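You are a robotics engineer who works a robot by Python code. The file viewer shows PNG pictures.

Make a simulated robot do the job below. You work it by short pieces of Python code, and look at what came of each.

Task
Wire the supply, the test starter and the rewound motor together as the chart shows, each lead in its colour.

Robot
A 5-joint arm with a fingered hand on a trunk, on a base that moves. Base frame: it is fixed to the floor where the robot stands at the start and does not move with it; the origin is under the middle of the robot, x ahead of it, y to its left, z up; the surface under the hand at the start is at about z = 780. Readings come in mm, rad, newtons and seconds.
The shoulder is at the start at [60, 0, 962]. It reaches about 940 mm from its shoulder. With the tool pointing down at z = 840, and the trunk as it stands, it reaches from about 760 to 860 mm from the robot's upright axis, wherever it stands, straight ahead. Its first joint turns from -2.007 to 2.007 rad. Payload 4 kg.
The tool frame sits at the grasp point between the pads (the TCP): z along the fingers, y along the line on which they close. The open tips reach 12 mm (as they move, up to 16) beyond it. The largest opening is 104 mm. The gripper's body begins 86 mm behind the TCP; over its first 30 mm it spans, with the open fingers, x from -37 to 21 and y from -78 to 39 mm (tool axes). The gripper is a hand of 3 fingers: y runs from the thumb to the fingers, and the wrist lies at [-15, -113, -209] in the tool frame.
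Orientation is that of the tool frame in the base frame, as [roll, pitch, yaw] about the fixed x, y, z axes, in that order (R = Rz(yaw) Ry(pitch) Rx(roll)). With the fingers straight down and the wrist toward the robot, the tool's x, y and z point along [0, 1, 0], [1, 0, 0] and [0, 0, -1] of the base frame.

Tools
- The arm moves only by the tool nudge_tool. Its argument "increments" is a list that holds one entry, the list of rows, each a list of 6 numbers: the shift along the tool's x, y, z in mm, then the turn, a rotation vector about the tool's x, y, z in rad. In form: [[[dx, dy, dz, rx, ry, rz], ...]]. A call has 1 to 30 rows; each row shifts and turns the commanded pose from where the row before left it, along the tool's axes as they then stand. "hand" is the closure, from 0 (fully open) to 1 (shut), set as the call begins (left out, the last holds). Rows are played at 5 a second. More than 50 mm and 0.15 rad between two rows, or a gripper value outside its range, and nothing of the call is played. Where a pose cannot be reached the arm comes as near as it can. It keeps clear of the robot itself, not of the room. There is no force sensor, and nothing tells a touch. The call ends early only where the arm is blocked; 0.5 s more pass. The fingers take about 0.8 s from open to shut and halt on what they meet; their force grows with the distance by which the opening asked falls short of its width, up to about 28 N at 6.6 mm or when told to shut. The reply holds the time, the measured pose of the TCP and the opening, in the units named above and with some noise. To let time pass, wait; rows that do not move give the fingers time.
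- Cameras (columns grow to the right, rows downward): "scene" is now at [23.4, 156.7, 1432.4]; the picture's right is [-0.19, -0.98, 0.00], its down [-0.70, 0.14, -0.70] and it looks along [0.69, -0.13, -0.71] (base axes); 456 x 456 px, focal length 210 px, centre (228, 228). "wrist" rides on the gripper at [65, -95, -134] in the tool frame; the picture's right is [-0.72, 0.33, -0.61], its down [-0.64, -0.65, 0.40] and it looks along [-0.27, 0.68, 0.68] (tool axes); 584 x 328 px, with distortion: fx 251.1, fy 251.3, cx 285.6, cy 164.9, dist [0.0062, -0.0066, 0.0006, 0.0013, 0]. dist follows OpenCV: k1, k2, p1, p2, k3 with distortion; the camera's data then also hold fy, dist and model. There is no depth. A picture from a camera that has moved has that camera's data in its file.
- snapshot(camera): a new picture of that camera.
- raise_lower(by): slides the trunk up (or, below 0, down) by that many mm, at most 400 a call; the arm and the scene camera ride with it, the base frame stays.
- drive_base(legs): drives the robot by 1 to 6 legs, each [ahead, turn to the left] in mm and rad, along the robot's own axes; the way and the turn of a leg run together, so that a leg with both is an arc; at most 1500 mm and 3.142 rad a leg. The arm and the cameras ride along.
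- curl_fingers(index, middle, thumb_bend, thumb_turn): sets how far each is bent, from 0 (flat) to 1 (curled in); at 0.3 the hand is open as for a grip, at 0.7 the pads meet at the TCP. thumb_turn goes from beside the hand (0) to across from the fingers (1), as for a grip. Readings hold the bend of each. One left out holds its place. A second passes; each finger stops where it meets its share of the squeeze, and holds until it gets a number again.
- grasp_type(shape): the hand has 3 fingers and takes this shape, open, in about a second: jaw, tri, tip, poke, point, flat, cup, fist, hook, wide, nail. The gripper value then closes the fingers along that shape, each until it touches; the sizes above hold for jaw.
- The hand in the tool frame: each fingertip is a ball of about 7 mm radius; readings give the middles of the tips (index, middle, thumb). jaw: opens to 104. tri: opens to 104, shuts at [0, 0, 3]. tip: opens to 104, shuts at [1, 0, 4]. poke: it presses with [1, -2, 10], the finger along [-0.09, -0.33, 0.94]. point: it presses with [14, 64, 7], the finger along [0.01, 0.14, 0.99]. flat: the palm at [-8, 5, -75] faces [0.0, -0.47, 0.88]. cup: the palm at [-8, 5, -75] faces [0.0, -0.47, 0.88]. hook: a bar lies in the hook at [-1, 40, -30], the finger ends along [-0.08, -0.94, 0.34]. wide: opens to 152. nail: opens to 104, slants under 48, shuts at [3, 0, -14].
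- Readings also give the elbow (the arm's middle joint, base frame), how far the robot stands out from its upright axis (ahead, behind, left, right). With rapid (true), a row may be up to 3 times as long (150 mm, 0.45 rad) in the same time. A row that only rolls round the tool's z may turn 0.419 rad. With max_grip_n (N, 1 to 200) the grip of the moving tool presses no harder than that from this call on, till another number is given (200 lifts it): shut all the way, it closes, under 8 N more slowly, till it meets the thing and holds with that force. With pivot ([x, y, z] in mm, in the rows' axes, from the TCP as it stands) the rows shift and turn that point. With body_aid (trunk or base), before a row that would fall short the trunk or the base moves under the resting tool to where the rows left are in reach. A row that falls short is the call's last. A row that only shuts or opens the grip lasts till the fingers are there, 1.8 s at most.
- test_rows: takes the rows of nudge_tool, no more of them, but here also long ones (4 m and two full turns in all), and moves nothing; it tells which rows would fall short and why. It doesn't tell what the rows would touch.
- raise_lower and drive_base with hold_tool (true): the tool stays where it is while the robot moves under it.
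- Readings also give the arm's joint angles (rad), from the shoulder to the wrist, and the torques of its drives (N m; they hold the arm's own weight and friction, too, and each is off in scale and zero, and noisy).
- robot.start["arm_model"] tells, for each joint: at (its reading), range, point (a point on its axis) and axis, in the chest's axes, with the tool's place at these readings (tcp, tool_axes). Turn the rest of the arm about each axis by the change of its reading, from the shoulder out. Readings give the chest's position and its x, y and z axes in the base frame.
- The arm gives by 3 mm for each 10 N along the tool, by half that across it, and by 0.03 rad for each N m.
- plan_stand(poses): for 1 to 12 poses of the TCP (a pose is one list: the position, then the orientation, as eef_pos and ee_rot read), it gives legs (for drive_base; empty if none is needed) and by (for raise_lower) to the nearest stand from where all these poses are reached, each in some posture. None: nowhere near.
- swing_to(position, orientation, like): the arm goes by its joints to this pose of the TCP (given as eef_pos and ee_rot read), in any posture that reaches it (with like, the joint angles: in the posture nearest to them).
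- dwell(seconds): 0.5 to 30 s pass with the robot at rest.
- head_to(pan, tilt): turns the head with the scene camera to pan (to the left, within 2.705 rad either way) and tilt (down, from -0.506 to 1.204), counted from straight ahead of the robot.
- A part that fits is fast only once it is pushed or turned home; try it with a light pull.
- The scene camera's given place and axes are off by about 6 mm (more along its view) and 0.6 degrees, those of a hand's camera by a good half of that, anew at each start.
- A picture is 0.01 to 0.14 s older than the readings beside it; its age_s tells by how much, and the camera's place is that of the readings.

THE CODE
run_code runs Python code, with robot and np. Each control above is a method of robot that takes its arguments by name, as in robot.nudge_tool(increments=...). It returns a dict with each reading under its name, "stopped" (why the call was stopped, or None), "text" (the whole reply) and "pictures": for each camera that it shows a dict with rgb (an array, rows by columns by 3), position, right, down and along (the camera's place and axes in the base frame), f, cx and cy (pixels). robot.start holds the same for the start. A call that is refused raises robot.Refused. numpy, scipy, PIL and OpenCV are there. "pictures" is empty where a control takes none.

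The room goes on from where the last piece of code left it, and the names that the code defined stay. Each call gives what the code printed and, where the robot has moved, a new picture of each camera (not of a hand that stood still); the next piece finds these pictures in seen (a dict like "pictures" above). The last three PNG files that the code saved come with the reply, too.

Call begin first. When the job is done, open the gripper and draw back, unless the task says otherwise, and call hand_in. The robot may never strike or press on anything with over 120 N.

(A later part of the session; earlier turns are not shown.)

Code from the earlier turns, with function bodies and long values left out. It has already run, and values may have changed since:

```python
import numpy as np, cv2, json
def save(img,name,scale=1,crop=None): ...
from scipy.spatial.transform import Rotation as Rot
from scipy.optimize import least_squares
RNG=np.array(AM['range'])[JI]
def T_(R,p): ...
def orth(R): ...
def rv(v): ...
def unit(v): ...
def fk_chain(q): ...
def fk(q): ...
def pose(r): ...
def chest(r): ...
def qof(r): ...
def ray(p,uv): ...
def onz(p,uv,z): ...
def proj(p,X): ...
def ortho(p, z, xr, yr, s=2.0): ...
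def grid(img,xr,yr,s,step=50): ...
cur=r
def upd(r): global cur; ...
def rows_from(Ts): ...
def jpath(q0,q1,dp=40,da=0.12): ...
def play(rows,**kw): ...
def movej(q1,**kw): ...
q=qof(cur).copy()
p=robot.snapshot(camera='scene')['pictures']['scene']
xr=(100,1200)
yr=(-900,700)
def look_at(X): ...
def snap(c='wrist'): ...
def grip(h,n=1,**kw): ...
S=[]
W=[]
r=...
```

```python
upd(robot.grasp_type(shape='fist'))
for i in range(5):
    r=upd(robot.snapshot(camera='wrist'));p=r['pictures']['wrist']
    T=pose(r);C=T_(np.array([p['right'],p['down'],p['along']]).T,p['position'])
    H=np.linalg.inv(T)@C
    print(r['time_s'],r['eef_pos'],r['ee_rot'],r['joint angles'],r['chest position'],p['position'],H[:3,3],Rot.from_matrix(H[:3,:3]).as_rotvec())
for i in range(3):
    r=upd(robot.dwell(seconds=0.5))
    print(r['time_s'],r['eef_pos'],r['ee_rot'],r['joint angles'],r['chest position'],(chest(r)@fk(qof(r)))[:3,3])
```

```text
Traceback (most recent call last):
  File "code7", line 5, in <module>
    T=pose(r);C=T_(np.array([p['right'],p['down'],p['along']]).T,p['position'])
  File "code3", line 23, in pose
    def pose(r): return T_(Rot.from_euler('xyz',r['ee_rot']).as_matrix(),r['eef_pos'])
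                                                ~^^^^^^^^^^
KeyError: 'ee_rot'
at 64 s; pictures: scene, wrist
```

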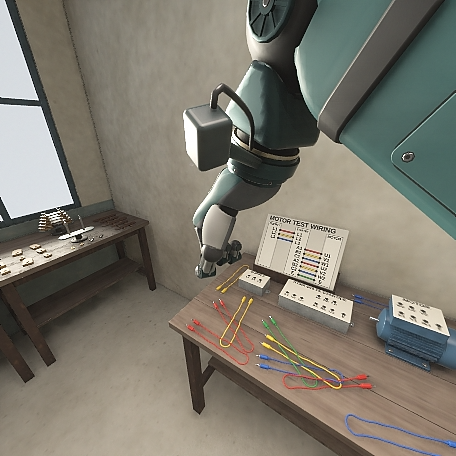

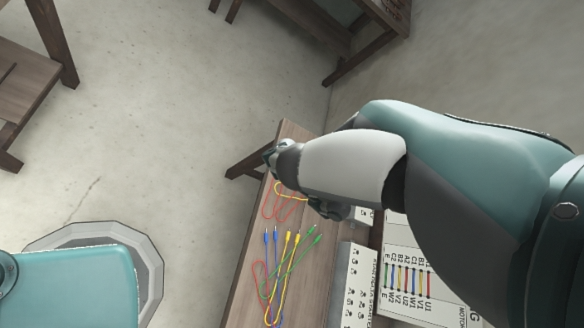

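```python
print({k:v for k,v in r.items() if k!='pictures'})
def upd(r):
    global cur
    if 'ee_rot' in r: cur=r
    if r.get('stopped'): print('STOPPED:',r['stopped'])
    return r
def camT(p): return T_(orth(np.array([p['right'],p['down'],p['along']]).T),p['position'])
for i in range(6):
    r=upd(robot.dwell(seconds=0.5));p=snap()
    H=np.linalg.inv(pose(r))@camT(p)
    print(r['time_s'],r['eef_pos'],r['ee_rot'],r['joint angles'],r['chest position'],(chest(r)@fk(qof(r)))[:3,3],p['position'],p['along'],H[:3,3],Rot.from_matrix(H[:3,:3]).as_rotvec())
```

```text
{'stopped': None, 'text': 'taken', 'taken': ''}
64.3 [227.6, 235.8, 1395.1] [-2.883, 0.002, 2.475] [-0.901, -0.246, 0.0, 1.246, 0.0, 1.754, -0.003] [0.0, -0.3, 1065.0] [ 226.959  234.662 1392.115] [ 140.3  231.1 1548.1] [ 0.514  0.216 -0.83 ] [  65.4    -94.914 -133.292] [-0.679  0.837  2.346]
64.8 [227.6, 235.8, 1395.1] [-2.883, 0.002, 2.475] [-0.901, -0.246, 0.0, 1.246, 0.0, 1.754, -0.003] [0.0, -0.3, 1065.0] [ 226.959  234.662 1392.115] [ 140.4  231.1 1548.1] [ 0.514  0.216 -0.83 ] [  65.321  -94.854 -133.307] [-0.679  0.837  2.346]
65.4 [227.6, 235.8, 1395.1] [-2.883, 0.002, 2.475] [-0.901, -0.246, 0.0, 1.246, 0.0, 1.754, -0.003] [0.0, -0.3, 1065.0] [ 226.959  234.662 1392.115] [ 140.4  231.1 1548.1] [ 0.514  0.216 -0.83 ] [  65.321  -94.854 -133.307] [-0.679  0.837  2.346]
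65.9 [227.6, 235.8, 1395.1] [-2.883, 0.002, 2.475] [-0.901, -0.246, 0.0, 1.246, 0.0, 1.754, -0.003] [0.0, -0.3, 1065.0] [ 226.959  234.662 1392.115] [ 140.4  231.1 1548.1] [ 0.514  0.216 -0.83 ] [  65.321  -94.854 -133.307] [-0.679  0.837  2.346]
66.4 [227.6, 235.8, 1395.1] [-2.883, 0.002, 2.475] [-0.901, -0.246, 0.0, 1.246, 0.0, 1.754, -0.003] [0.0, -0.3, 1065.0] [ 226.959  234.662 1392.115] [ 140.4  231.1 1548.1] [ 0.514  0.216 -0.83 ] [  65.321  -94.854 -133.307] [-0.679  0.837  2.346]
66.9 [227.6, 235.8, 1395.1] [-2.883, 0.002, 2.475] [-0.901, -0.246, 0.0, 1.246, 0.0, 1.754, -0.003] [0.0, -0.3, 1065.0] [ 226.959  234.662 1392.115] [ 140.4  231.1 1548.1] [ 0.514  0.216 -0.83 ] [  65.321  -94.854 -133.307] [-0.679  0.837  2.346]
at 67 s; pictures: scene, wrist
```

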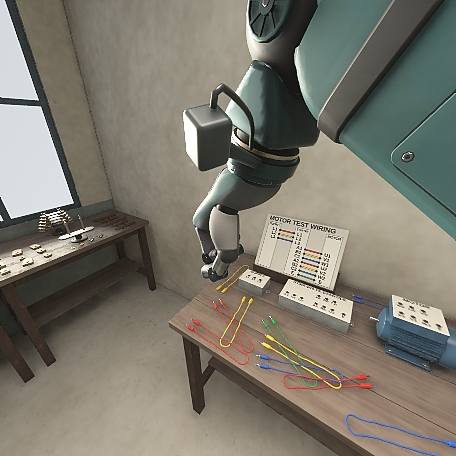

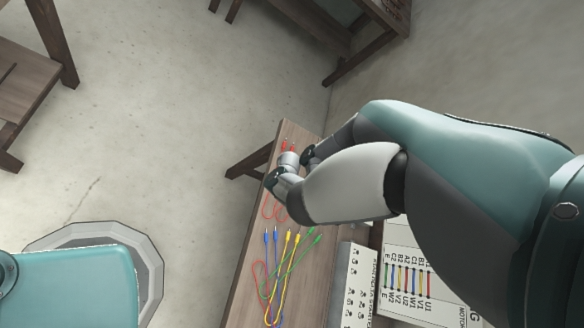

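```python
HC=T_(rv([-0.679,0.837,2.346]),[65.2,-95.2,-133.4])
TA=-0.342
RT=rv([0,0,TA])
def tab(u,v,z=780): return RT@np.array([u,v,z],float)
def untab(X): return np.array(X,float)@RT
def pitch_of(q): return q[1]+q[2]+q[3]-2.4958+0.9251   # roll axis angle below horizontal
def ik_point(Pt,X,pitch,roll,C=None,q0=None):
    C=chest(cur) if C is None else C
    def mk(v): return np.array([v[0],v[1],v[2],pitch+2.4958-0.9251-v[1]-v[2],roll])
    f=lambda v:(C@fk(mk(v))@np.r_[Pt,1])[:3]-X
    Xc=(np.linalg.inv(C)@np.r_[X,1])[:3]
    s=least_squares(f,[np.clip(-np.arctan2(Xc[1],Xc[0]-60),-1.9,1.9),0.4,1.5],bounds=(RNG[:3,0],RNG[:3,1]))
    q=mk(s.x)
    return q,np.linalg.norm(s.fun)+(1000 if abs(q[3])>2.0 else 0)
def view_q(X,D,pitch,roll,uv=(170,165)):
    d=unit([(uv[0]-285.6)/251,(uv[1]-164.9)/251,1])*D
    return ik_point((HC@np.r_[d,1])[:3],np.array(X,float),pitch,roll)
SUR=[]
def shot(tag=''):
    p=dict(snap());p['r']={k:v for k,v in cur.items() if k!='pictures'};p['tag']=tag
    SUR.append(p);return p
for nm,X in [('sup',(925,245,835)),('st',(860,-30,835)),('mot',(720,-370,950))]:
    print(nm,untab(X))
    for pitch,roll in [(1.2,0),(1.3,-1.0),(1.3,-2.0),(1.2,1.0),(1.3,-2.8)]:
        q,e=view_q(X,260,pitch,roll);T=chest(cur)@fk(q)
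        print(pitch,roll,q,round(e,1),untab(T[:3,3]),untab((T@HC)[:3,3]))
```

```text
sup [789.263 541.03  835.   ]
1.2 0 [-0.15   1.338  0.215  1.218  0.   ] 144.8 [706.038 385.325 915.719] [ 626.377  416.59  1069.947]
1.3 -1.0 [-0.284  1.331  0.215  1.325 -1.   ] 232.9 [656.335 426.688 917.231] [ 557.024  402.769 1061.019]
1.3 -2.0 [-0.414  1.339  0.215  1.317 -2.   ] 169.0 [633.538 510.964 920.412] [ 574.825  423.586 1061.931]
1.2 1.0 [-0.151  1.375  0.215  1.181  1.   ] 37.3 [721.144 420.012 900.603] [ 700.787  445.017 1074.01 ]
1.3 -2.8 [-0.413  1.357  0.215  1.299 -2.8  ] 79.6 [645.634 538.439 915.816] [ 636.743  447.624 1066.757]
st [820.255 260.157 835.   ]
1.2 0 [0.163 1.322 0.215 1.234 0.   ] 47.1 [785.702 166.863 926.9  ] [ 719.575  221.181 1081.128]
1.3 -1.0 [ 0.029  1.316  0.215  1.34  -1.   ] 135.2 [751.19  221.538 927.832] [ 649.342  229.401 1071.619]
1.3 -2.0 [-0.101  1.324  0.215  1.332 -2.   ] 71.2 [755.552 308.763 931.108] [ 672.776  243.722 1072.627]
1.2 1.0 [0.172 0.929 1.06  0.782 1.   ] 0.0 [752.75  177.834 903.791] [ 741.384  208.008 1077.198]
1.3 -2.8 [-0.103  1.105  0.677  1.089 -2.8  ] 0.0 [758.142 325.552 924.062] [ 721.964  241.78  1075.002]
mot [ 802.389 -107.104  950.   ]
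1.2 0 [0.641 1.156 0.215 1.4   0.   ] 29.1 [ 747.313 -177.411 1039.704] [ 713.578  -98.765 1193.932]
1.3 -1.0 [ 0.503  1.168  0.215  1.488 -1.   ] 117.1 [ 744.677 -113.599 1028.551] [ 657.606  -60.18  1172.338]
1.3 -2.0 [ 0.368  1.163  0.215  1.493 -2.   ] 52.7 [ 786.565  -37.562 1040.448] [ 683.333  -58.187 1181.966]
1.2 1.0 [0.653 0.664 1.198 0.909 1.   ] 0.0 [ 704.438 -148.812 1018.791] [ 708.336 -116.805 1192.198]
1.3 -2.8 [ 0.362  0.82   0.879  1.172 -2.8  ] 0.0 [ 776.219  -20.793 1039.062] [ 706.302  -79.428 1190.002]
at 67 s; pictures: none, as the robot has not moved
```

```python
def sheet(ps,name,scale=1.3,cols=2):
    ims=[p['rgb'] if isinstance(p,dict) else p for p in ps]
    while len(ims)%cols: ims.append(np.zeros_like(ims[0]))
    save(np.vstack([np.hstack(ims[i:i+cols]) for i in range(0,len(ims),cols)]),name,scale)
upd(robot.grasp_type(shape='tip'));grip(0.6)
movej([0,0.1,1.7,0.7,0])
qs=[]
for X,D,pitch,roll in [((720,-370,950),250,1.0,0),((720,-370,950),250,1.2,1.0),((720,-370,950),250,1.1,2.0),((720,-370,950),250,0.9,-1.0),
                       ((860,-30,835),290,0.8,-1.0),((860,-30,835),270,1.0,0),((860,-30,835),270,1.2,1.0),((860,-30,835),270,1.1,2.0)]:
    q,e=view_q(X,D,pitch,roll);T=chest(cur)@fk(q)
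    print(pitch,roll,q,round(e,1),untab(T[:3,3]),untab((T@HC)[:3,3]));qs.append(q)
```

```text
1.0 0 [0.635 0.837 0.861 0.872 0.   ] 0.0 [ 760.67  -177.272 1036.492] [ 698.205  -90.277 1176.633]
1.2 1.0 [0.651 0.682 1.193 0.895 1.   ] 0.0 [ 708.133 -148.632 1009.465] [ 711.951 -116.623 1182.874]
1.1 2.0 [0.537 0.49  1.655 0.526 2.   ] 0.0 [692.362 -79.738 985.917] [ 663.719 -105.676 1158.011]
0.9 -1.0 [ 0.505  0.924  0.655  0.891 -1.   ] 0.0 [ 812.564 -126.392 1066.916] [ 677.712  -64.911 1162.545]
0.8 -1.0 [ 0.027  0.891  0.986  0.494 -1.   ] 0.0 [803.039 239.887 984.41 ] [ 646.615  229.8   1065.277]
1.0 0 [0.157 1.064 0.717 0.79  0.   ] 0.0 [807.548 176.016 939.625] [ 712.016  224.439 1079.762]
1.2 1.0 [0.174 0.905 1.077 0.788 1.   ] 0.0 [749.555 175.954 913.097] [ 738.228  206.143 1086.504]
1.1 2.0 [0.065 0.727 1.567 0.377 2.   ] 0.0 [699.893 229.518 887.556] [ 686.185  193.395 1059.651]
at 73 s; pictures: scene, wrist
```

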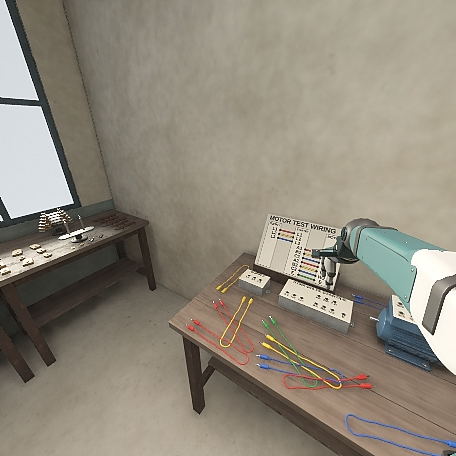

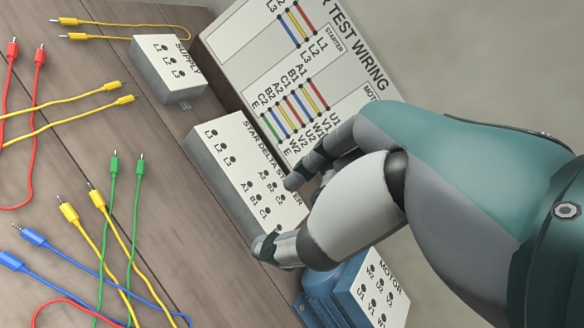

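```python
def tri(obs):
    A=np.zeros((3,3));b=np.zeros(3)
    for p,uv in obs:
        d=ray(p,uv)[0];M=np.eye(3)-np.outer(d,d);A+=M;b+=M@np.array(p['position'])
    X=np.linalg.solve(A,b)
    return X,[float(np.round(np.linalg.norm(proj(p,X)[0]-uv),2)) for p,uv in obs]
pw=shot('far')
upd(robot.head_to(pan=-0.4,tilt=0.85));
ps=seen['scene']
for nm,a,b in [('motor corner',(347,289),(391,318)),('starter FL',(192,126),(279,295)),('supply FR',(165,92),(263,287)),('chart BL',(198,36),(255,262))]:
    X,e=tri([(pw,a),(ps,b)]);print(nm,X,untab(X),e)
```

```text
motor corner [ 693.897 -257.806  951.987] [740.172 -10.162 951.987] [0.91, 0.45]
starter FL [820.577 128.751 864.665] [729.875 396.493 864.665] [0.73, 0.3]
supply FR [823.984 202.576 891.008] [708.326 467.185 891.008] [1.41, 0.57]
chart BL [1019.249  261.314  888.197] [872.582 588.008 888.197] [2.38, 0.95]
at 74 s; pictures: scene, wrist
```

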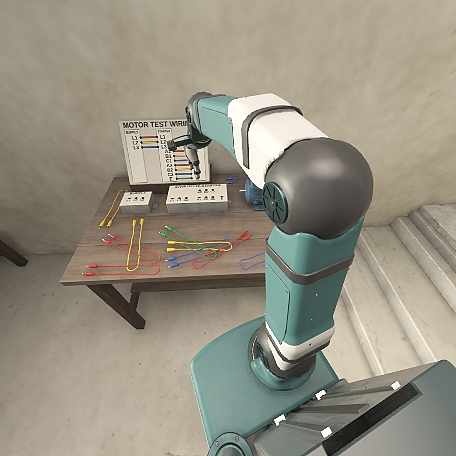

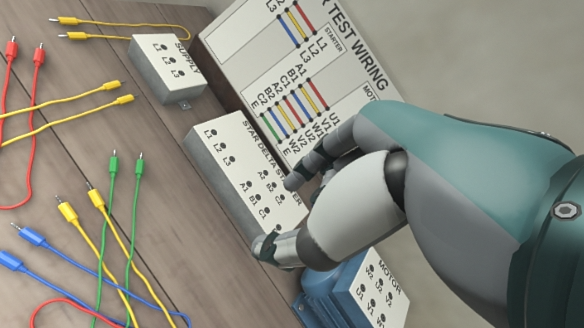

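```python
ps=[]
for X,D,pitch,roll in [((720,-340,960),260,1.0,0),((720,-340,960),270,1.2,1.0),((720,-340,960),290,1.1,2.0),((720,-340,960),250,0.9,-1.0)]:
    q,e=view_q(X,D,pitch,roll);T=chest(cur)@fk(q)
    print(pitch,roll,q,round(e,1),untab(T[:3,3]),untab((T@HC)[:3,3]))
    movej(q);upd(robot.dwell(seconds=0.5));ps.append(shot('mot'))
    print('  ',qof(cur),untab(cur['eef_pos']),cur['chest position'])
sheet(ps,'a.png',1.5)
```

```text
1.0 0 [0.603 0.749 0.961 0.86  0.   ] 0.0 [ 748.7   -149.767 1055.564] [ 683.494  -64.812 1195.708]
   [0.6   0.766 0.935 0.867 0.005] [ 752.252 -149.048 1057.6  ] [0.1, -0.5, 1065.0]
1.2 1.0 [0.623 0.59  1.264 0.916 1.   ] 0.0 [ 692.109 -124.028 1038.115] [ 695.053  -91.944 1211.527]
   [0.627 0.585 1.276 0.906 0.997] [ 691.217 -126.087 1040.2  ] [0.1, -0.4, 1065.0]
1.1 2.0 [0.508 0.339 1.751 0.581 2.   ] 0.0 [ 659.378  -55.127 1029.228] [ 631.545  -81.895 1201.328]
   [0.506 0.335 1.751 0.586 2.   ] [ 659.979  -53.245 1034.8  ] [0.0, -0.4, 1065.0]
0.9 -1.0 [ 0.469  0.842  0.775  0.853 -1.   ] 0.0 [ 803.194  -97.764 1076.914] [ 666.262  -41.104 1172.563]
   [ 0.469  0.848  0.764  0.86  -1.002] [ 803.031  -98.172 1079.3  ] [0.1, -0.4, 1065.0]
at 89 s; pictures: scene, wrist, a.png
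```

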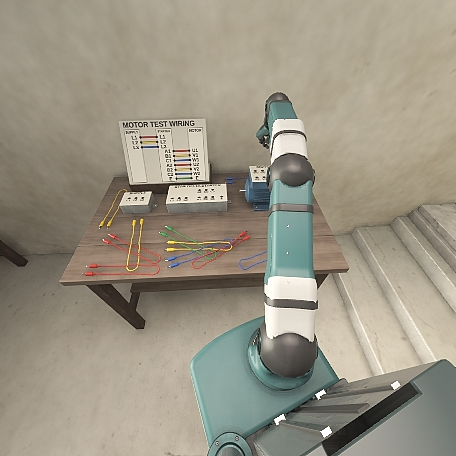

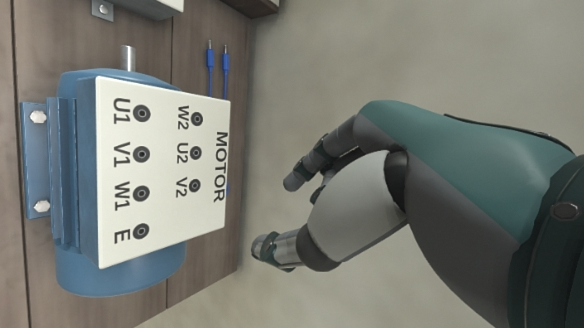

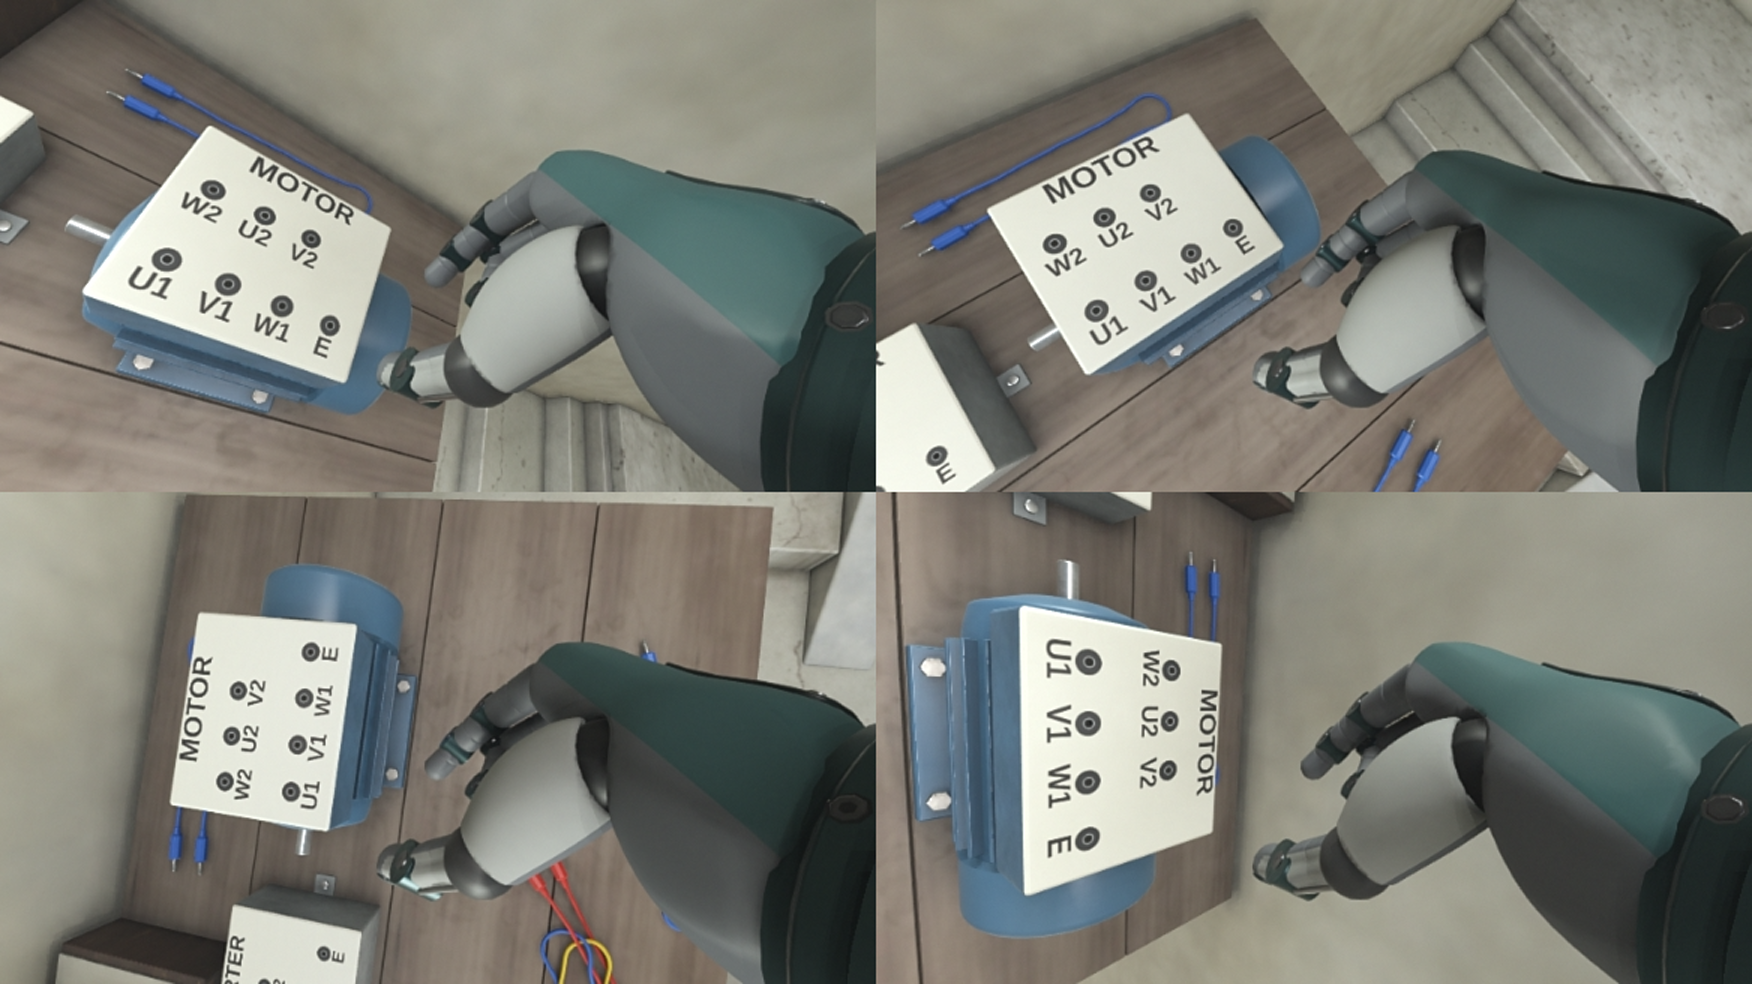

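```python
ps=[]
for X,D,pitch,roll in [((850,-30,860),290,0.8,-1.0),((850,-30,860),270,1.0,0),((850,-30,860),280,1.2,1.0),((850,-30,860),290,1.1,2.0),((620,130,780),300,1.3,1.0),((620,130,780),260,1.2,-0.3)]:
    q,e=view_q(X,D,pitch,roll);T=chest(cur)@fk(q)
    print(pitch,roll,q,round(e,1),untab(T[:3,3]),untab((T@HC)[:3,3]))
    movej(q);upd(robot.dwell(seconds=0.5));ps.append(shot('st'))
    print('  ',qof(cur),untab(cur['eef_pos']),cur['chest position'])
sheet(ps,'a.png',1.5)
```

```text
0.8 -1.0 [ 0.028  0.83   1.023  0.517 -1.   ] 0.0 [ 793.646  236.534 1009.413] [ 637.238  226.484 1090.315]
   [ 0.028  0.833  1.026  0.51  -0.997] [ 793.809  236.944 1009.1  ] [0.1, -0.3, 1065.0]
1.0 0 [0.159 0.991 0.783 0.797 0.   ] 0.0 [797.977 172.695 964.633] [ 702.569  221.321 1104.785]
   [0.161 0.993 0.771 0.81  0.   ] [797.745 172.215 971.   ] [0.1, -0.3, 1065.0]
1.2 1.0 [0.178 0.818 1.135 0.817 1.   ] 0.0 [736.758 170.91  947.431] [ 725.589  201.157 1120.839]
   [0.176 0.812 1.147 0.806 1.   ] [734.997 171.956 949.8  ] [0.0, -0.3, 1065.0]
1.1 2.0 [0.068 0.605 1.646 0.42  2.   ] 0.0 [680.427 221.666 929.21 ] [ 666.612  185.596 1101.308]
   [0.07  0.606 1.648 0.415 1.998] [680.05  220.754 933.   ] [0.1, -0.3, 1065.0]
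1.3 1.0 [-0.03   0.379  2.035  0.456  1.   ] 0.0 [490.904 229.941 894.893] [ 489.89   263.533 1068.041]
   [-0.03   0.379  2.035  0.457  0.997] [490.977 229.767 897.2  ] [0.0, -0.3, 1065.0]
1.2 -0.3 [-0.105  0.651  1.586  0.534 -0.3  ] 0.0 [584.126 277.14  886.423] [ 490.325  302.641 1033.599]
   [-0.106  0.656  1.578  0.541 -0.295] [584.709 277.464 889.2  ] [0.0, -0.3, 1065.0]
at 106 s; pictures: scene, wrist, a.png
```

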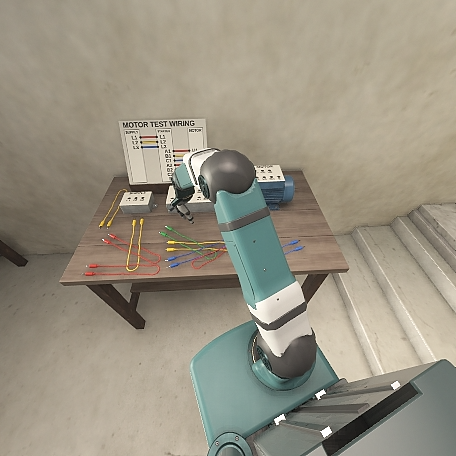

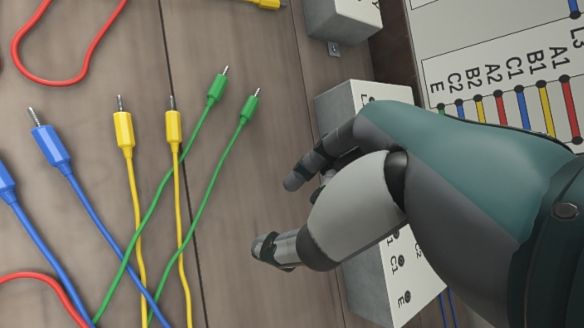

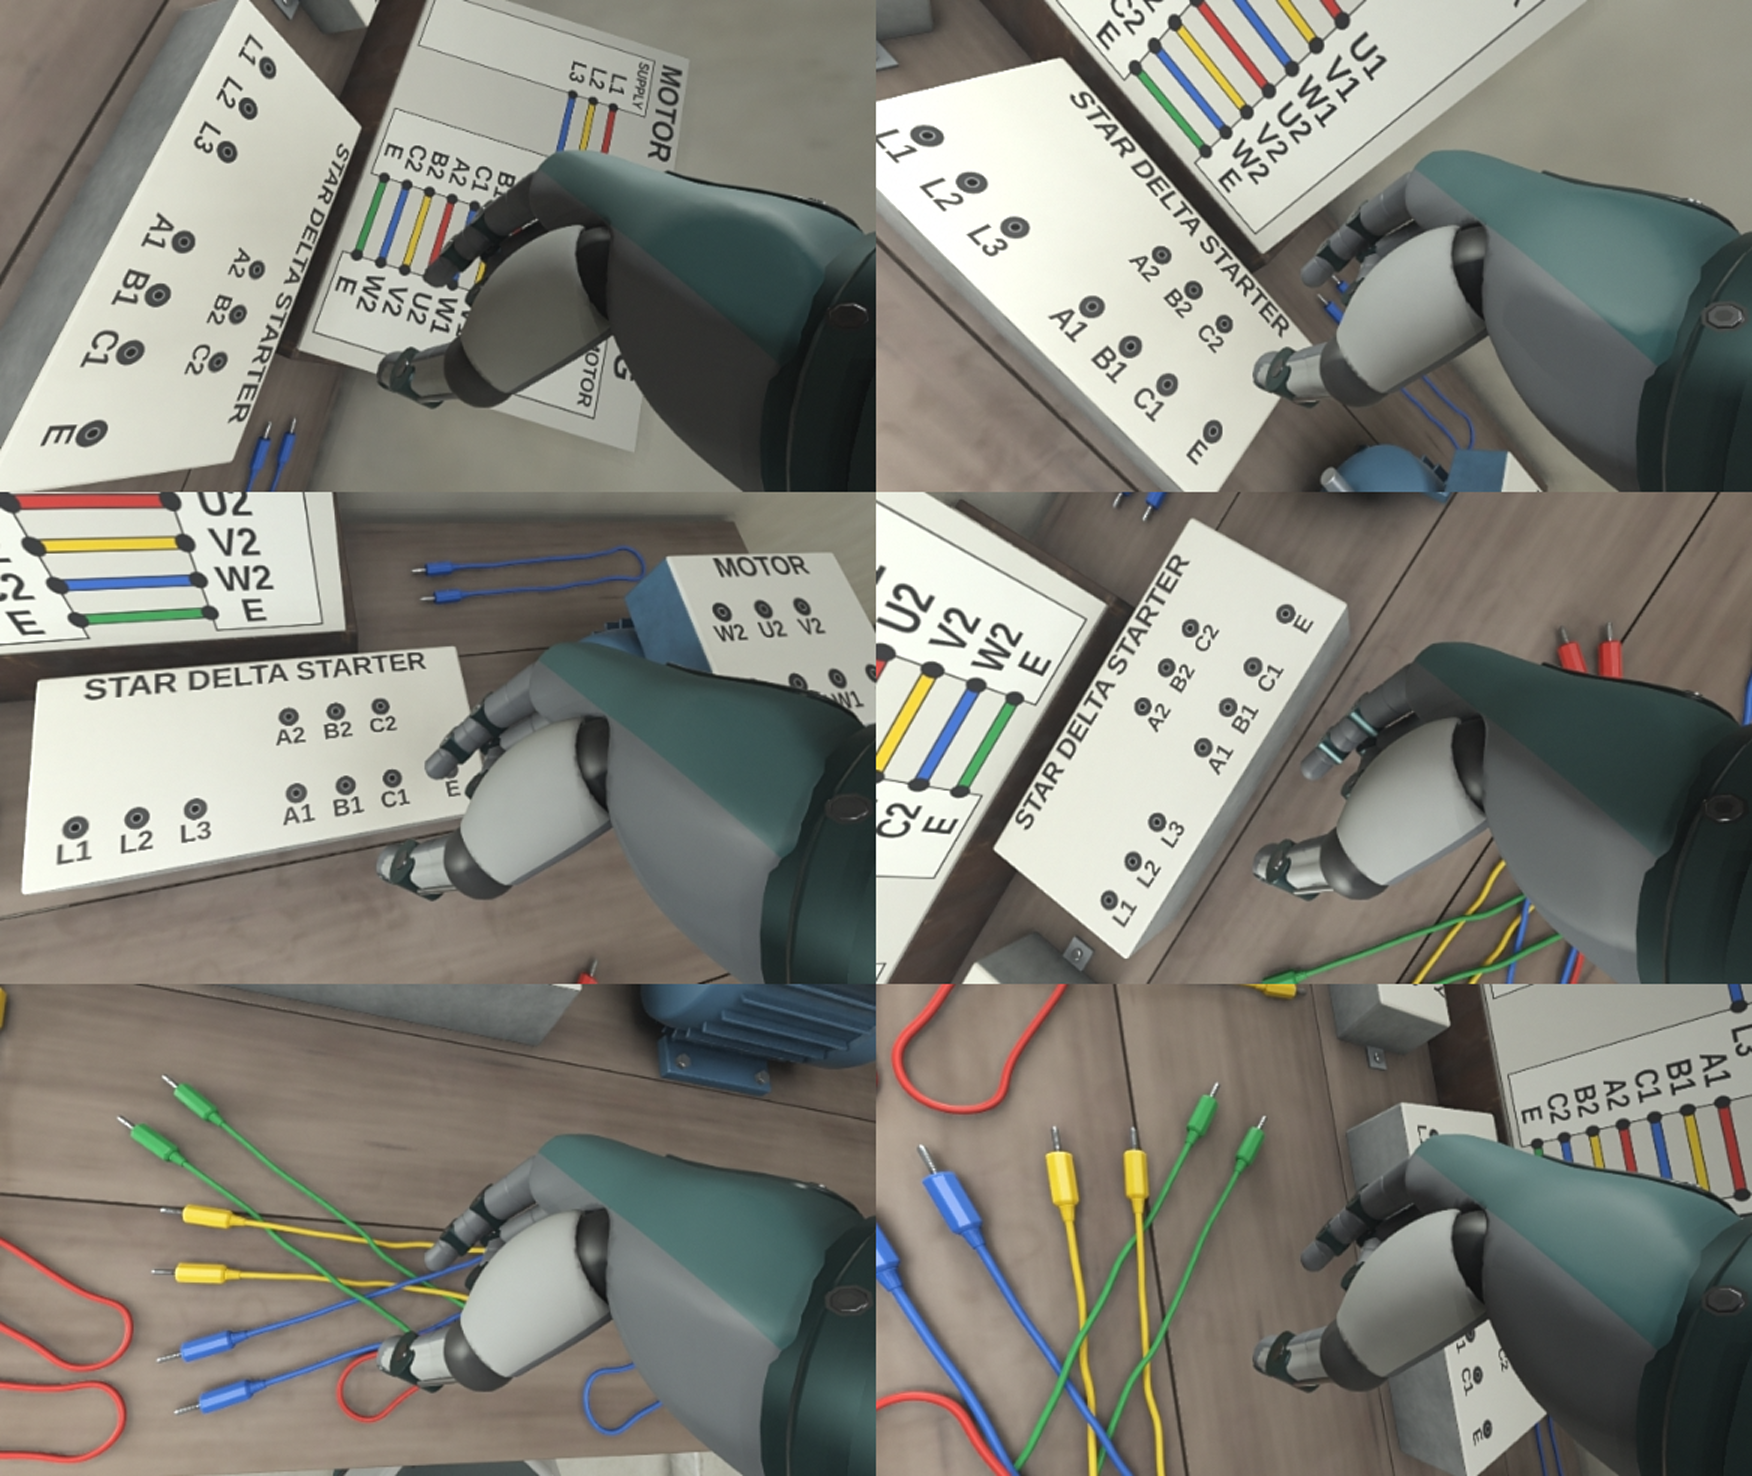

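```python
from scipy import ndimage as ndi
def sock_center(img,uv,R=14):
    u,v=int(round(uv[0])),int(round(uv[1]))
    if u<R or v<R or u>img.shape[1]-R-1 or v>img.shape[0]-R-1: return None
    k=6
    g=cv2.resize(img[v-R:v+R+1,u-R:u+R+1].astype(np.float32).mean(2),None,fx=k,fy=k,interpolation=cv2.INTER_CUBIC)
    hi=np.percentile(g,85);lo=np.percentile(g,4)
    m=ndi.binary_fill_holes(g<(hi+lo)/2+0.05*(hi-lo))
    m=cv2.morphologyEx(m.astype(np.uint8),cv2.MORPH_OPEN,cv2.getStructuringElement(cv2.MORPH_ELLIPSE,(5*k+1,5*k+1)))
    lab,n=ndi.label(m)
    if n==0: return None
    cs=np.array(ndi.center_of_mass(m,lab,range(1,n+1)))
    cs=(cs[:,::-1]+0.5)/k-0.5+[u-R,v-R]
    i=np.argmin(np.linalg.norm(cs-uv,axis=1))
    if np.linalg.norm(cs[i]-uv)>5: return None
    return cs[i]
man={1:(0,0,dict(mW2=(213,190),mU2=(264,215),mV2=(311,239),mU1=(166,260),mV1=(228,284),mW1=(281,306),mE=(329,326))),
2:(876,0,dict(mW2=(1054,244),mU2=(1104,217),mV2=(1150,193),mU1=(1096,311),mV1=(1145,280),mW1=(1191,253),mE=(1233,228),E=(936,456))),
3:(0,492,dict(mW2=(224,782),mU2=(231,736),mV2=(238,691),mU1=(291,792),mV1=(297,744),mW1=(304,698),mE=(311,652),E=(323,954))),
4:(876,492,dict(mW2=(1171,671),mU2=(1169,721),mV2=(1167,770),mU1=(1089,662),mV1=(1088,723),mW1=(1088,782),mE=(1087,839))),
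5:(0,0,dict(L1=(267,68),L2=(248,108),L3=(227,151),A1=(183,241),B1=(157,295),C1=(130,352),E=(91,433),A2=(256,269),B2=(237,314),C2=(217,361))),
6:(876,0,dict(L1=(926,135),L2=(971,182),L3=(1014,227),A1=(1091,306),B1=(1129,346),C1=(1166,384),E=(1212,431),A2=(1161,254),B2=(1193,290),C2=(1224,324))),
7:(0,492,dict(L1=(75,827),L2=(136,818),L3=(195,808),A1=(296,793),B1=(345,785),C1=(392,778),A2=(288,717),B2=(335,711),C2=(380,706),mW2=(721,611),mU2=(763,609),mV2=(802,606))),
8:(876,492,dict(L1=(1108,900),L2=(1132,861),L3=(1157,822),A1=(1203,747),B1=(1228,707),C1=(1252,666),E=(1285,614),A2=(1142,707),B2=(1166,667),C2=(1190,628)))}
OBS=[]
for i,(ox,oy,d) in man.items():
    for nm,uv in d.items():
        g=(np.array(uv)-[ox,oy]+0.5)/1.5-0.5
        c=sock_center(SUR[i]['rgb'],g)
        if c is None: print('miss',i,nm);continue
        OBS.append((i,nm,c))
names=sorted(set(o[1] for o in OBS))
X0={n:tri([(SUR[i],c) for i,m,c in OBS if m==n]) for n in names}
for n in names: print(n,untab(X0[n][0]),X0[n][1])
def withT(p,C):
    q=dict(p);q['position']=C[:3,3];q['right'],q['down'],q['along']=C[:3,0],C[:3,1],C[:3,2];return q
def D6(v): return T_(rv(v[3:6]),v[:3])
for mode in ['cam','tcp']:
    def base(p): return camT(p) if mode=='cam' else pose(p['r'])@HC
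    def f(v):
        D=D6(v[:6]);Xs=v[6:].reshape(-1,3)
        P={i:withT(SUR[i],base(SUR[i])@D) for i in man}
        return np.concatenate([proj(P[i],Xs[names.index(n)])[0]-c for i,n,c in OBS]+[v[:3]/10,v[3:6]/0.02])
    s=least_squares(f,np.r_[np.zeros(6),np.concatenate([X0[n][0] for n in names])])
    print(mode,s.x[:6],np.sqrt(np.mean(s.fun**2)))
    for n,X in zip(names,s.x[6:].reshape(-1,3)): print(n,untab(X))
for p in SUR:
    H=np.linalg.inv(pose(p['r']))@camT(p);F=np.linalg.inv(pose(p['r']))@chest(p['r'])@fk(qof(p['r']))
    print(H[:3,3],Rot.from_matrix(HC[:3,:3].T@H[:3,:3]).as_rotvec()*1000,pose(p['r'])[:3,:3]@F[:3,3],Rot.from_matrix(F[:3,:3]).as_rotvec()*1000)
```

```text
A1 [777.5   241.946 829.366] [6.22, 2.24, 3.12, 3.63]
A2 [838.927 241.364 829.34 ] [5.06, 2.05, 3.09, 3.84]
B1 [776.925 205.324 829.894] [6.55, 2.2, 2.81, 3.53]
B2 [838.332 204.721 829.626] [5.28, 2.08, 2.86, 3.74]
C1 [776.349 168.86  830.425] [7.0, 2.28, 2.56, 3.55]
C2 [837.703 168.207 830.138] [5.62, 2.09, 2.62, 3.76]
E [771.457 126.204 841.435] [1.19, 1.46, 5.91, 3.76, 5.03]
L1 [778.822 384.035 829.697] [5.18, 2.63, 4.5, 4.59]
L2 [778.46  347.447 829.675] [5.38, 2.46, 4.06, 4.27]
L3 [778.147 310.855 829.504] [5.59, 2.36, 3.74, 3.94]
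mE [ 779.974 -151.111  926.471] [1.37, 2.68, 1.35, 3.74]
mU1 [781.556 -37.218 925.688] [1.43, 3.46, 2.2, 4.53]
mU2 [823.219 -75.472 953.349] [3.32, 3.02, 4.85, 5.4, 1.83]
mV1 [781.216 -75.283 925.548] [1.37, 3.14, 1.79, 4.17]
mV2 [ 823.049 -109.783  952.998] [3.13, 2.64, 4.69, 5.3, 2.01]
mW1 [ 780.64  -113.292  925.902] [1.36, 2.89, 1.52, 3.94]
mW2 [823.355 -41.269 953.718] [3.52, 3.44, 5.07, 5.6, 1.61]
cam [-2.283  3.059 -3.569 -0.003  0.001 -0.004] 0.2517524200939007
A1 [768.107 239.99  848.374]
A2 [825.493 239.531 848.5  ]
B1 [767.707 205.682 848.641]
B2 [825.218 205.236 848.439]
C1 [767.398 171.403 848.7  ]
C2 [824.989 170.929 848.453]
E [766.304 127.597 850.704]
L1 [769.27  373.313 847.899]
L2 [768.885 338.836 848.304]
L3 [768.583 304.49  848.423]
mE [ 765.426 -140.797  956.9  ]
mU1 [766.238 -39.049 957.056]
mU2 [819.545 -73.395 955.968]
mV1 [766.003 -72.952 956.984]
mV2 [ 819.269 -107.45   955.969]
mW1 [ 765.728 -106.873  956.924]
mW2 [819.79  -39.354 955.974]
tcp [-0.06   2.392 -5.285 -0.005 -0.    -0.006] 0.5333551216380008
A1 [766.46  239.8   853.245]
A2 [823.326 239.363 853.209]
B1 [766.191 205.856 853.28 ]
B2 [823.292 205.402 852.781]
C1 [765.986 171.92  853.209]
C2 [823.258 171.365 852.522]
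E [765.889 128.029 853.248]
L1 [766.946 370.789 854.467]
L2 [766.759 337.117 854.328]
L3 [766.641 303.415 853.969]
mE [ 764.208 -140.175  960.234]
mU1 [765.131 -39.083 959.828]
mU2 [818.844 -73.285 957.99 ]
mV1 [764.866 -72.807 959.927]
mV2 [ 818.587 -107.284  958.022]
mW1 [ 764.556 -106.514  960.05 ]
mW2 [819.073 -39.301 957.963]
[  64.314  -96.599 -134.255] [ 1.433  0.988 -4.596] [-0.642 -0.415 -3.026] [ 0.503 -0.906 -1.092]
[  65.088  -93.579 -135.187] [-0.588 -3.292 -0.558] [ 1.597  0.028 -2.771] [ 0.789  1.719 -0.657]
[  63.578  -95.019 -134.553] [ 1.366 -0.417 -1.762] [-0.896 -0.065 -2.959] [-1.324  0.556  0.854]
[  63.974  -93.821 -134.489] [ 0.261  0.276 -1.969] [-1.492 -0.033 -3.735] [ 0.015 -1.316 -1.001]
[  64.492  -94.812 -133.896] [-1.309 -1.756  0.299] [ 1.264  0.165 -2.363] [-1.107 -1.273 -0.19 ]
[  65.123  -95.343 -135.856] [-1.423 -2.555 -1.696] [ 0.181 -0.413 -2.227] [ 1.962 -0.236  0.555]
[  63.695  -95.203 -132.735] [ 2.432  1.679 -1.07 ] [ 0.027 -1.458 -3.765] [-0.315 -0.054  0.272]
[  64.365  -94.218 -134.464] [ 0.498 -1.66   0.545] [ 0.812 -0.257 -2.145] [0.115 2.074 0.866]
[  63.737  -94.051 -132.703] [2.836 1.868 0.585] [ 0.703 -0.308 -4.842] [-2.487  0.403  0.387]
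[  63.673  -95.667 -133.759] [ 0.559 -2.31  -0.802] [-0.232  0.113 -2.193] [-0.123 -0.079 -0.817]
[  65.356  -95.308 -133.508] [-1.081 -1.215 -0.126] [ 0.08   0.653 -3.288] [ 1.101 -0.476 -0.027]
at 106 s; pictures: none, as the robot has not moved
```

```python
mode='cam'
s=least_squares(f,np.r_[np.zeros(6),np.concatenate([X0[n][0] for n in names])],loss='soft_l1',f_scale=0.3)
DC=s.x[:6].copy();print(DC*[1,1,1,1000,1000,1000])
SOCK={n:X for n,X in zip(names,s.x[6:].reshape(-1,3))}
for n in names: print(n,untab(SOCK[n]))
J=s.jac;print(np.sqrt(np.diag(np.linalg.inv(J.T@J)))[:9]*0.25)
Hs=[np.linalg.inv(pose(p['r']))@camT(p) for p in SUR]
HG=T_(orth(np.mean([H[:3,:3] for H in Hs],0)),np.mean([H[:3,3] for H in Hs],0));print(HG)
def cal(p): return withT(p,camT(p)@D6(DC))
def tcp_of(p): return camT(p)@np.linalg.inv(HG)
def ortho_t(p,z,ur,vr,s=4.0,step=10):
    us=np.arange(ur[1],ur[0],-1/s);vs=np.arange(vr[1],vr[0],-1/s)
    U,V=np.meshgrid(us,vs,indexing='ij')
    P=np.stack([U.ravel(),V.ravel(),np.full(U.size,z)],1)@RT.T
    uv=proj(p,P).astype(np.float32)
    dd=(P-p['position']);zz=dd@p['along']
    uv[(zz<=0)|(np.linalg.norm(dd,axis=1)>2.2*zz)]=-100
    im=cv2.remap(p['rgb'],uv[:,0].reshape(U.shape),uv[:,1].reshape(U.shape),cv2.INTER_CUBIC)
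    return grid(im,ur,vr,s,step) if step else im
a=ortho_t(cal(SUR[9]),787,(440,680),(260,420),5,20);b=ortho_t(cal(SUR[10]),787,(440,680),(260,420),5,20)
save(np.hstack([a,b]),'a.png')
```

```text
[-1.824  2.904 -3.783 -3.371  0.019 -4.617]
A1 [768.016 239.947 848.56 ]
A2 [825.362 239.475 848.852]
B1 [767.601 205.602 848.835]
B2 [825.004 205.16  848.88 ]
C1 [767.242 171.311 848.989]
C2 [824.719 170.881 848.984]
E [765.851 127.536 851.472]
L1 [769.315 373.6   847.74 ]
L2 [768.901 339.002 848.245]
L3 [768.548 304.547 848.458]
mE [ 765.511 -140.889  956.792]
mU1 [766.303 -39.01  956.906]
mU2 [819.531 -73.373 956.09 ]
mV1 [766.085 -72.958 956.804]
mV2 [ 819.291 -107.448  956.032]
mW1 [ 765.809 -106.931  956.777]
mW2 [819.744 -39.326 956.154]
[0.642 0.571 0.648 0.002 0.002 0.001 0.526 0.151 1.08 ]
[[  -0.719   -0.641   -0.268   64.309]
 [   0.326   -0.653    0.684  -94.875]
 [  -0.614    0.404    0.678 -134.128]
 [   0.       0.       0.       1.   ]]
at 106 s; pictures: a.png
```

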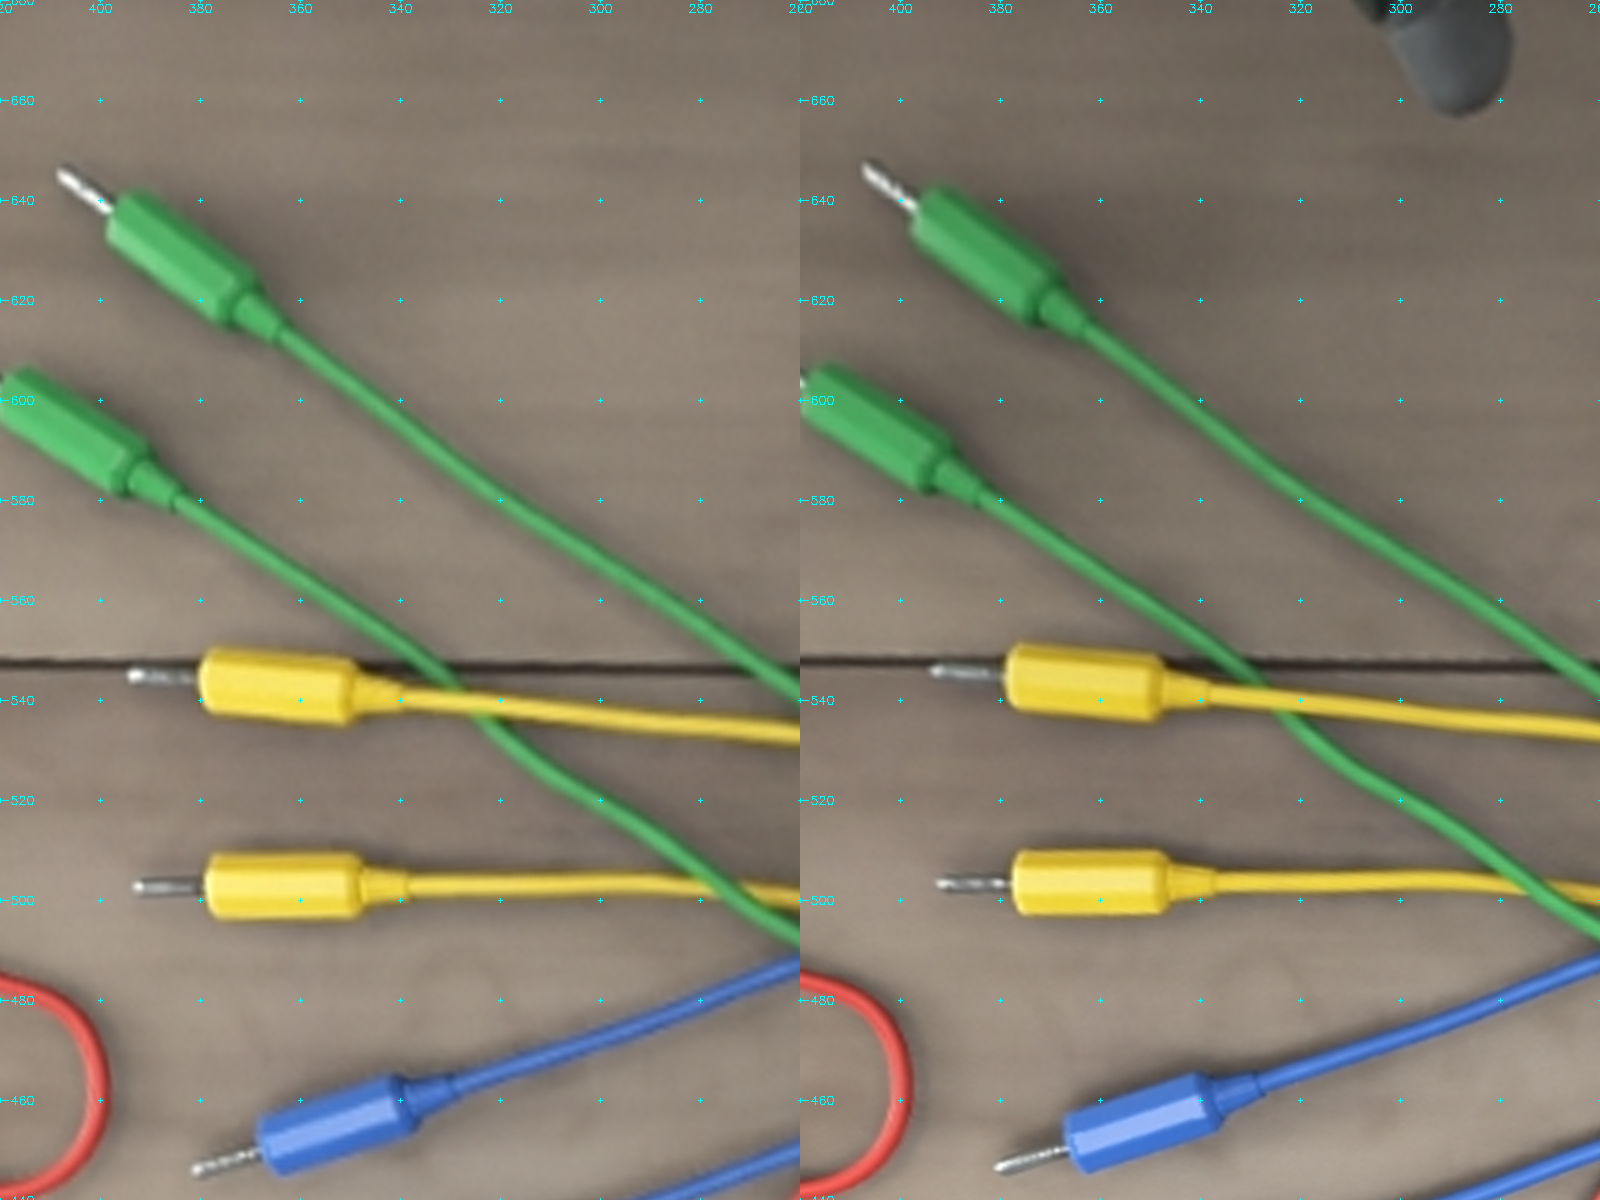

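```python
QHOME=np.array([0,-0.1,1.9,0.9,0.0])
q=qof(cur).copy();q[1]-=0.4;movej(q);movej(QHOME)
print(cur['eef_pos'],cur['stands out'])
FL=[]
for pan,tilt in [(1.2,0.95),(2.3,0.95),(-2.4,0.95),(-1.4,0.9),(0.1,1.0)]:
    upd(robot.head_to(pan=pan,tilt=tilt));FL.append(snap('scene'))
ur=(-1300,1300);vr=(-1500,1900)
ims=[ortho_t(p,0,ur,vr,0.22,500) for p in FL]+[ortho_t(FL[1],780,ur,vr,0.22,500)]
sheet(ims,'a.png',1,2)
```

```text
[484.4, 16.2, 1132.5] [542.0, 286.0, 326.0, 326.0]
at 121 s; pictures: scene, wrist, a.png
```

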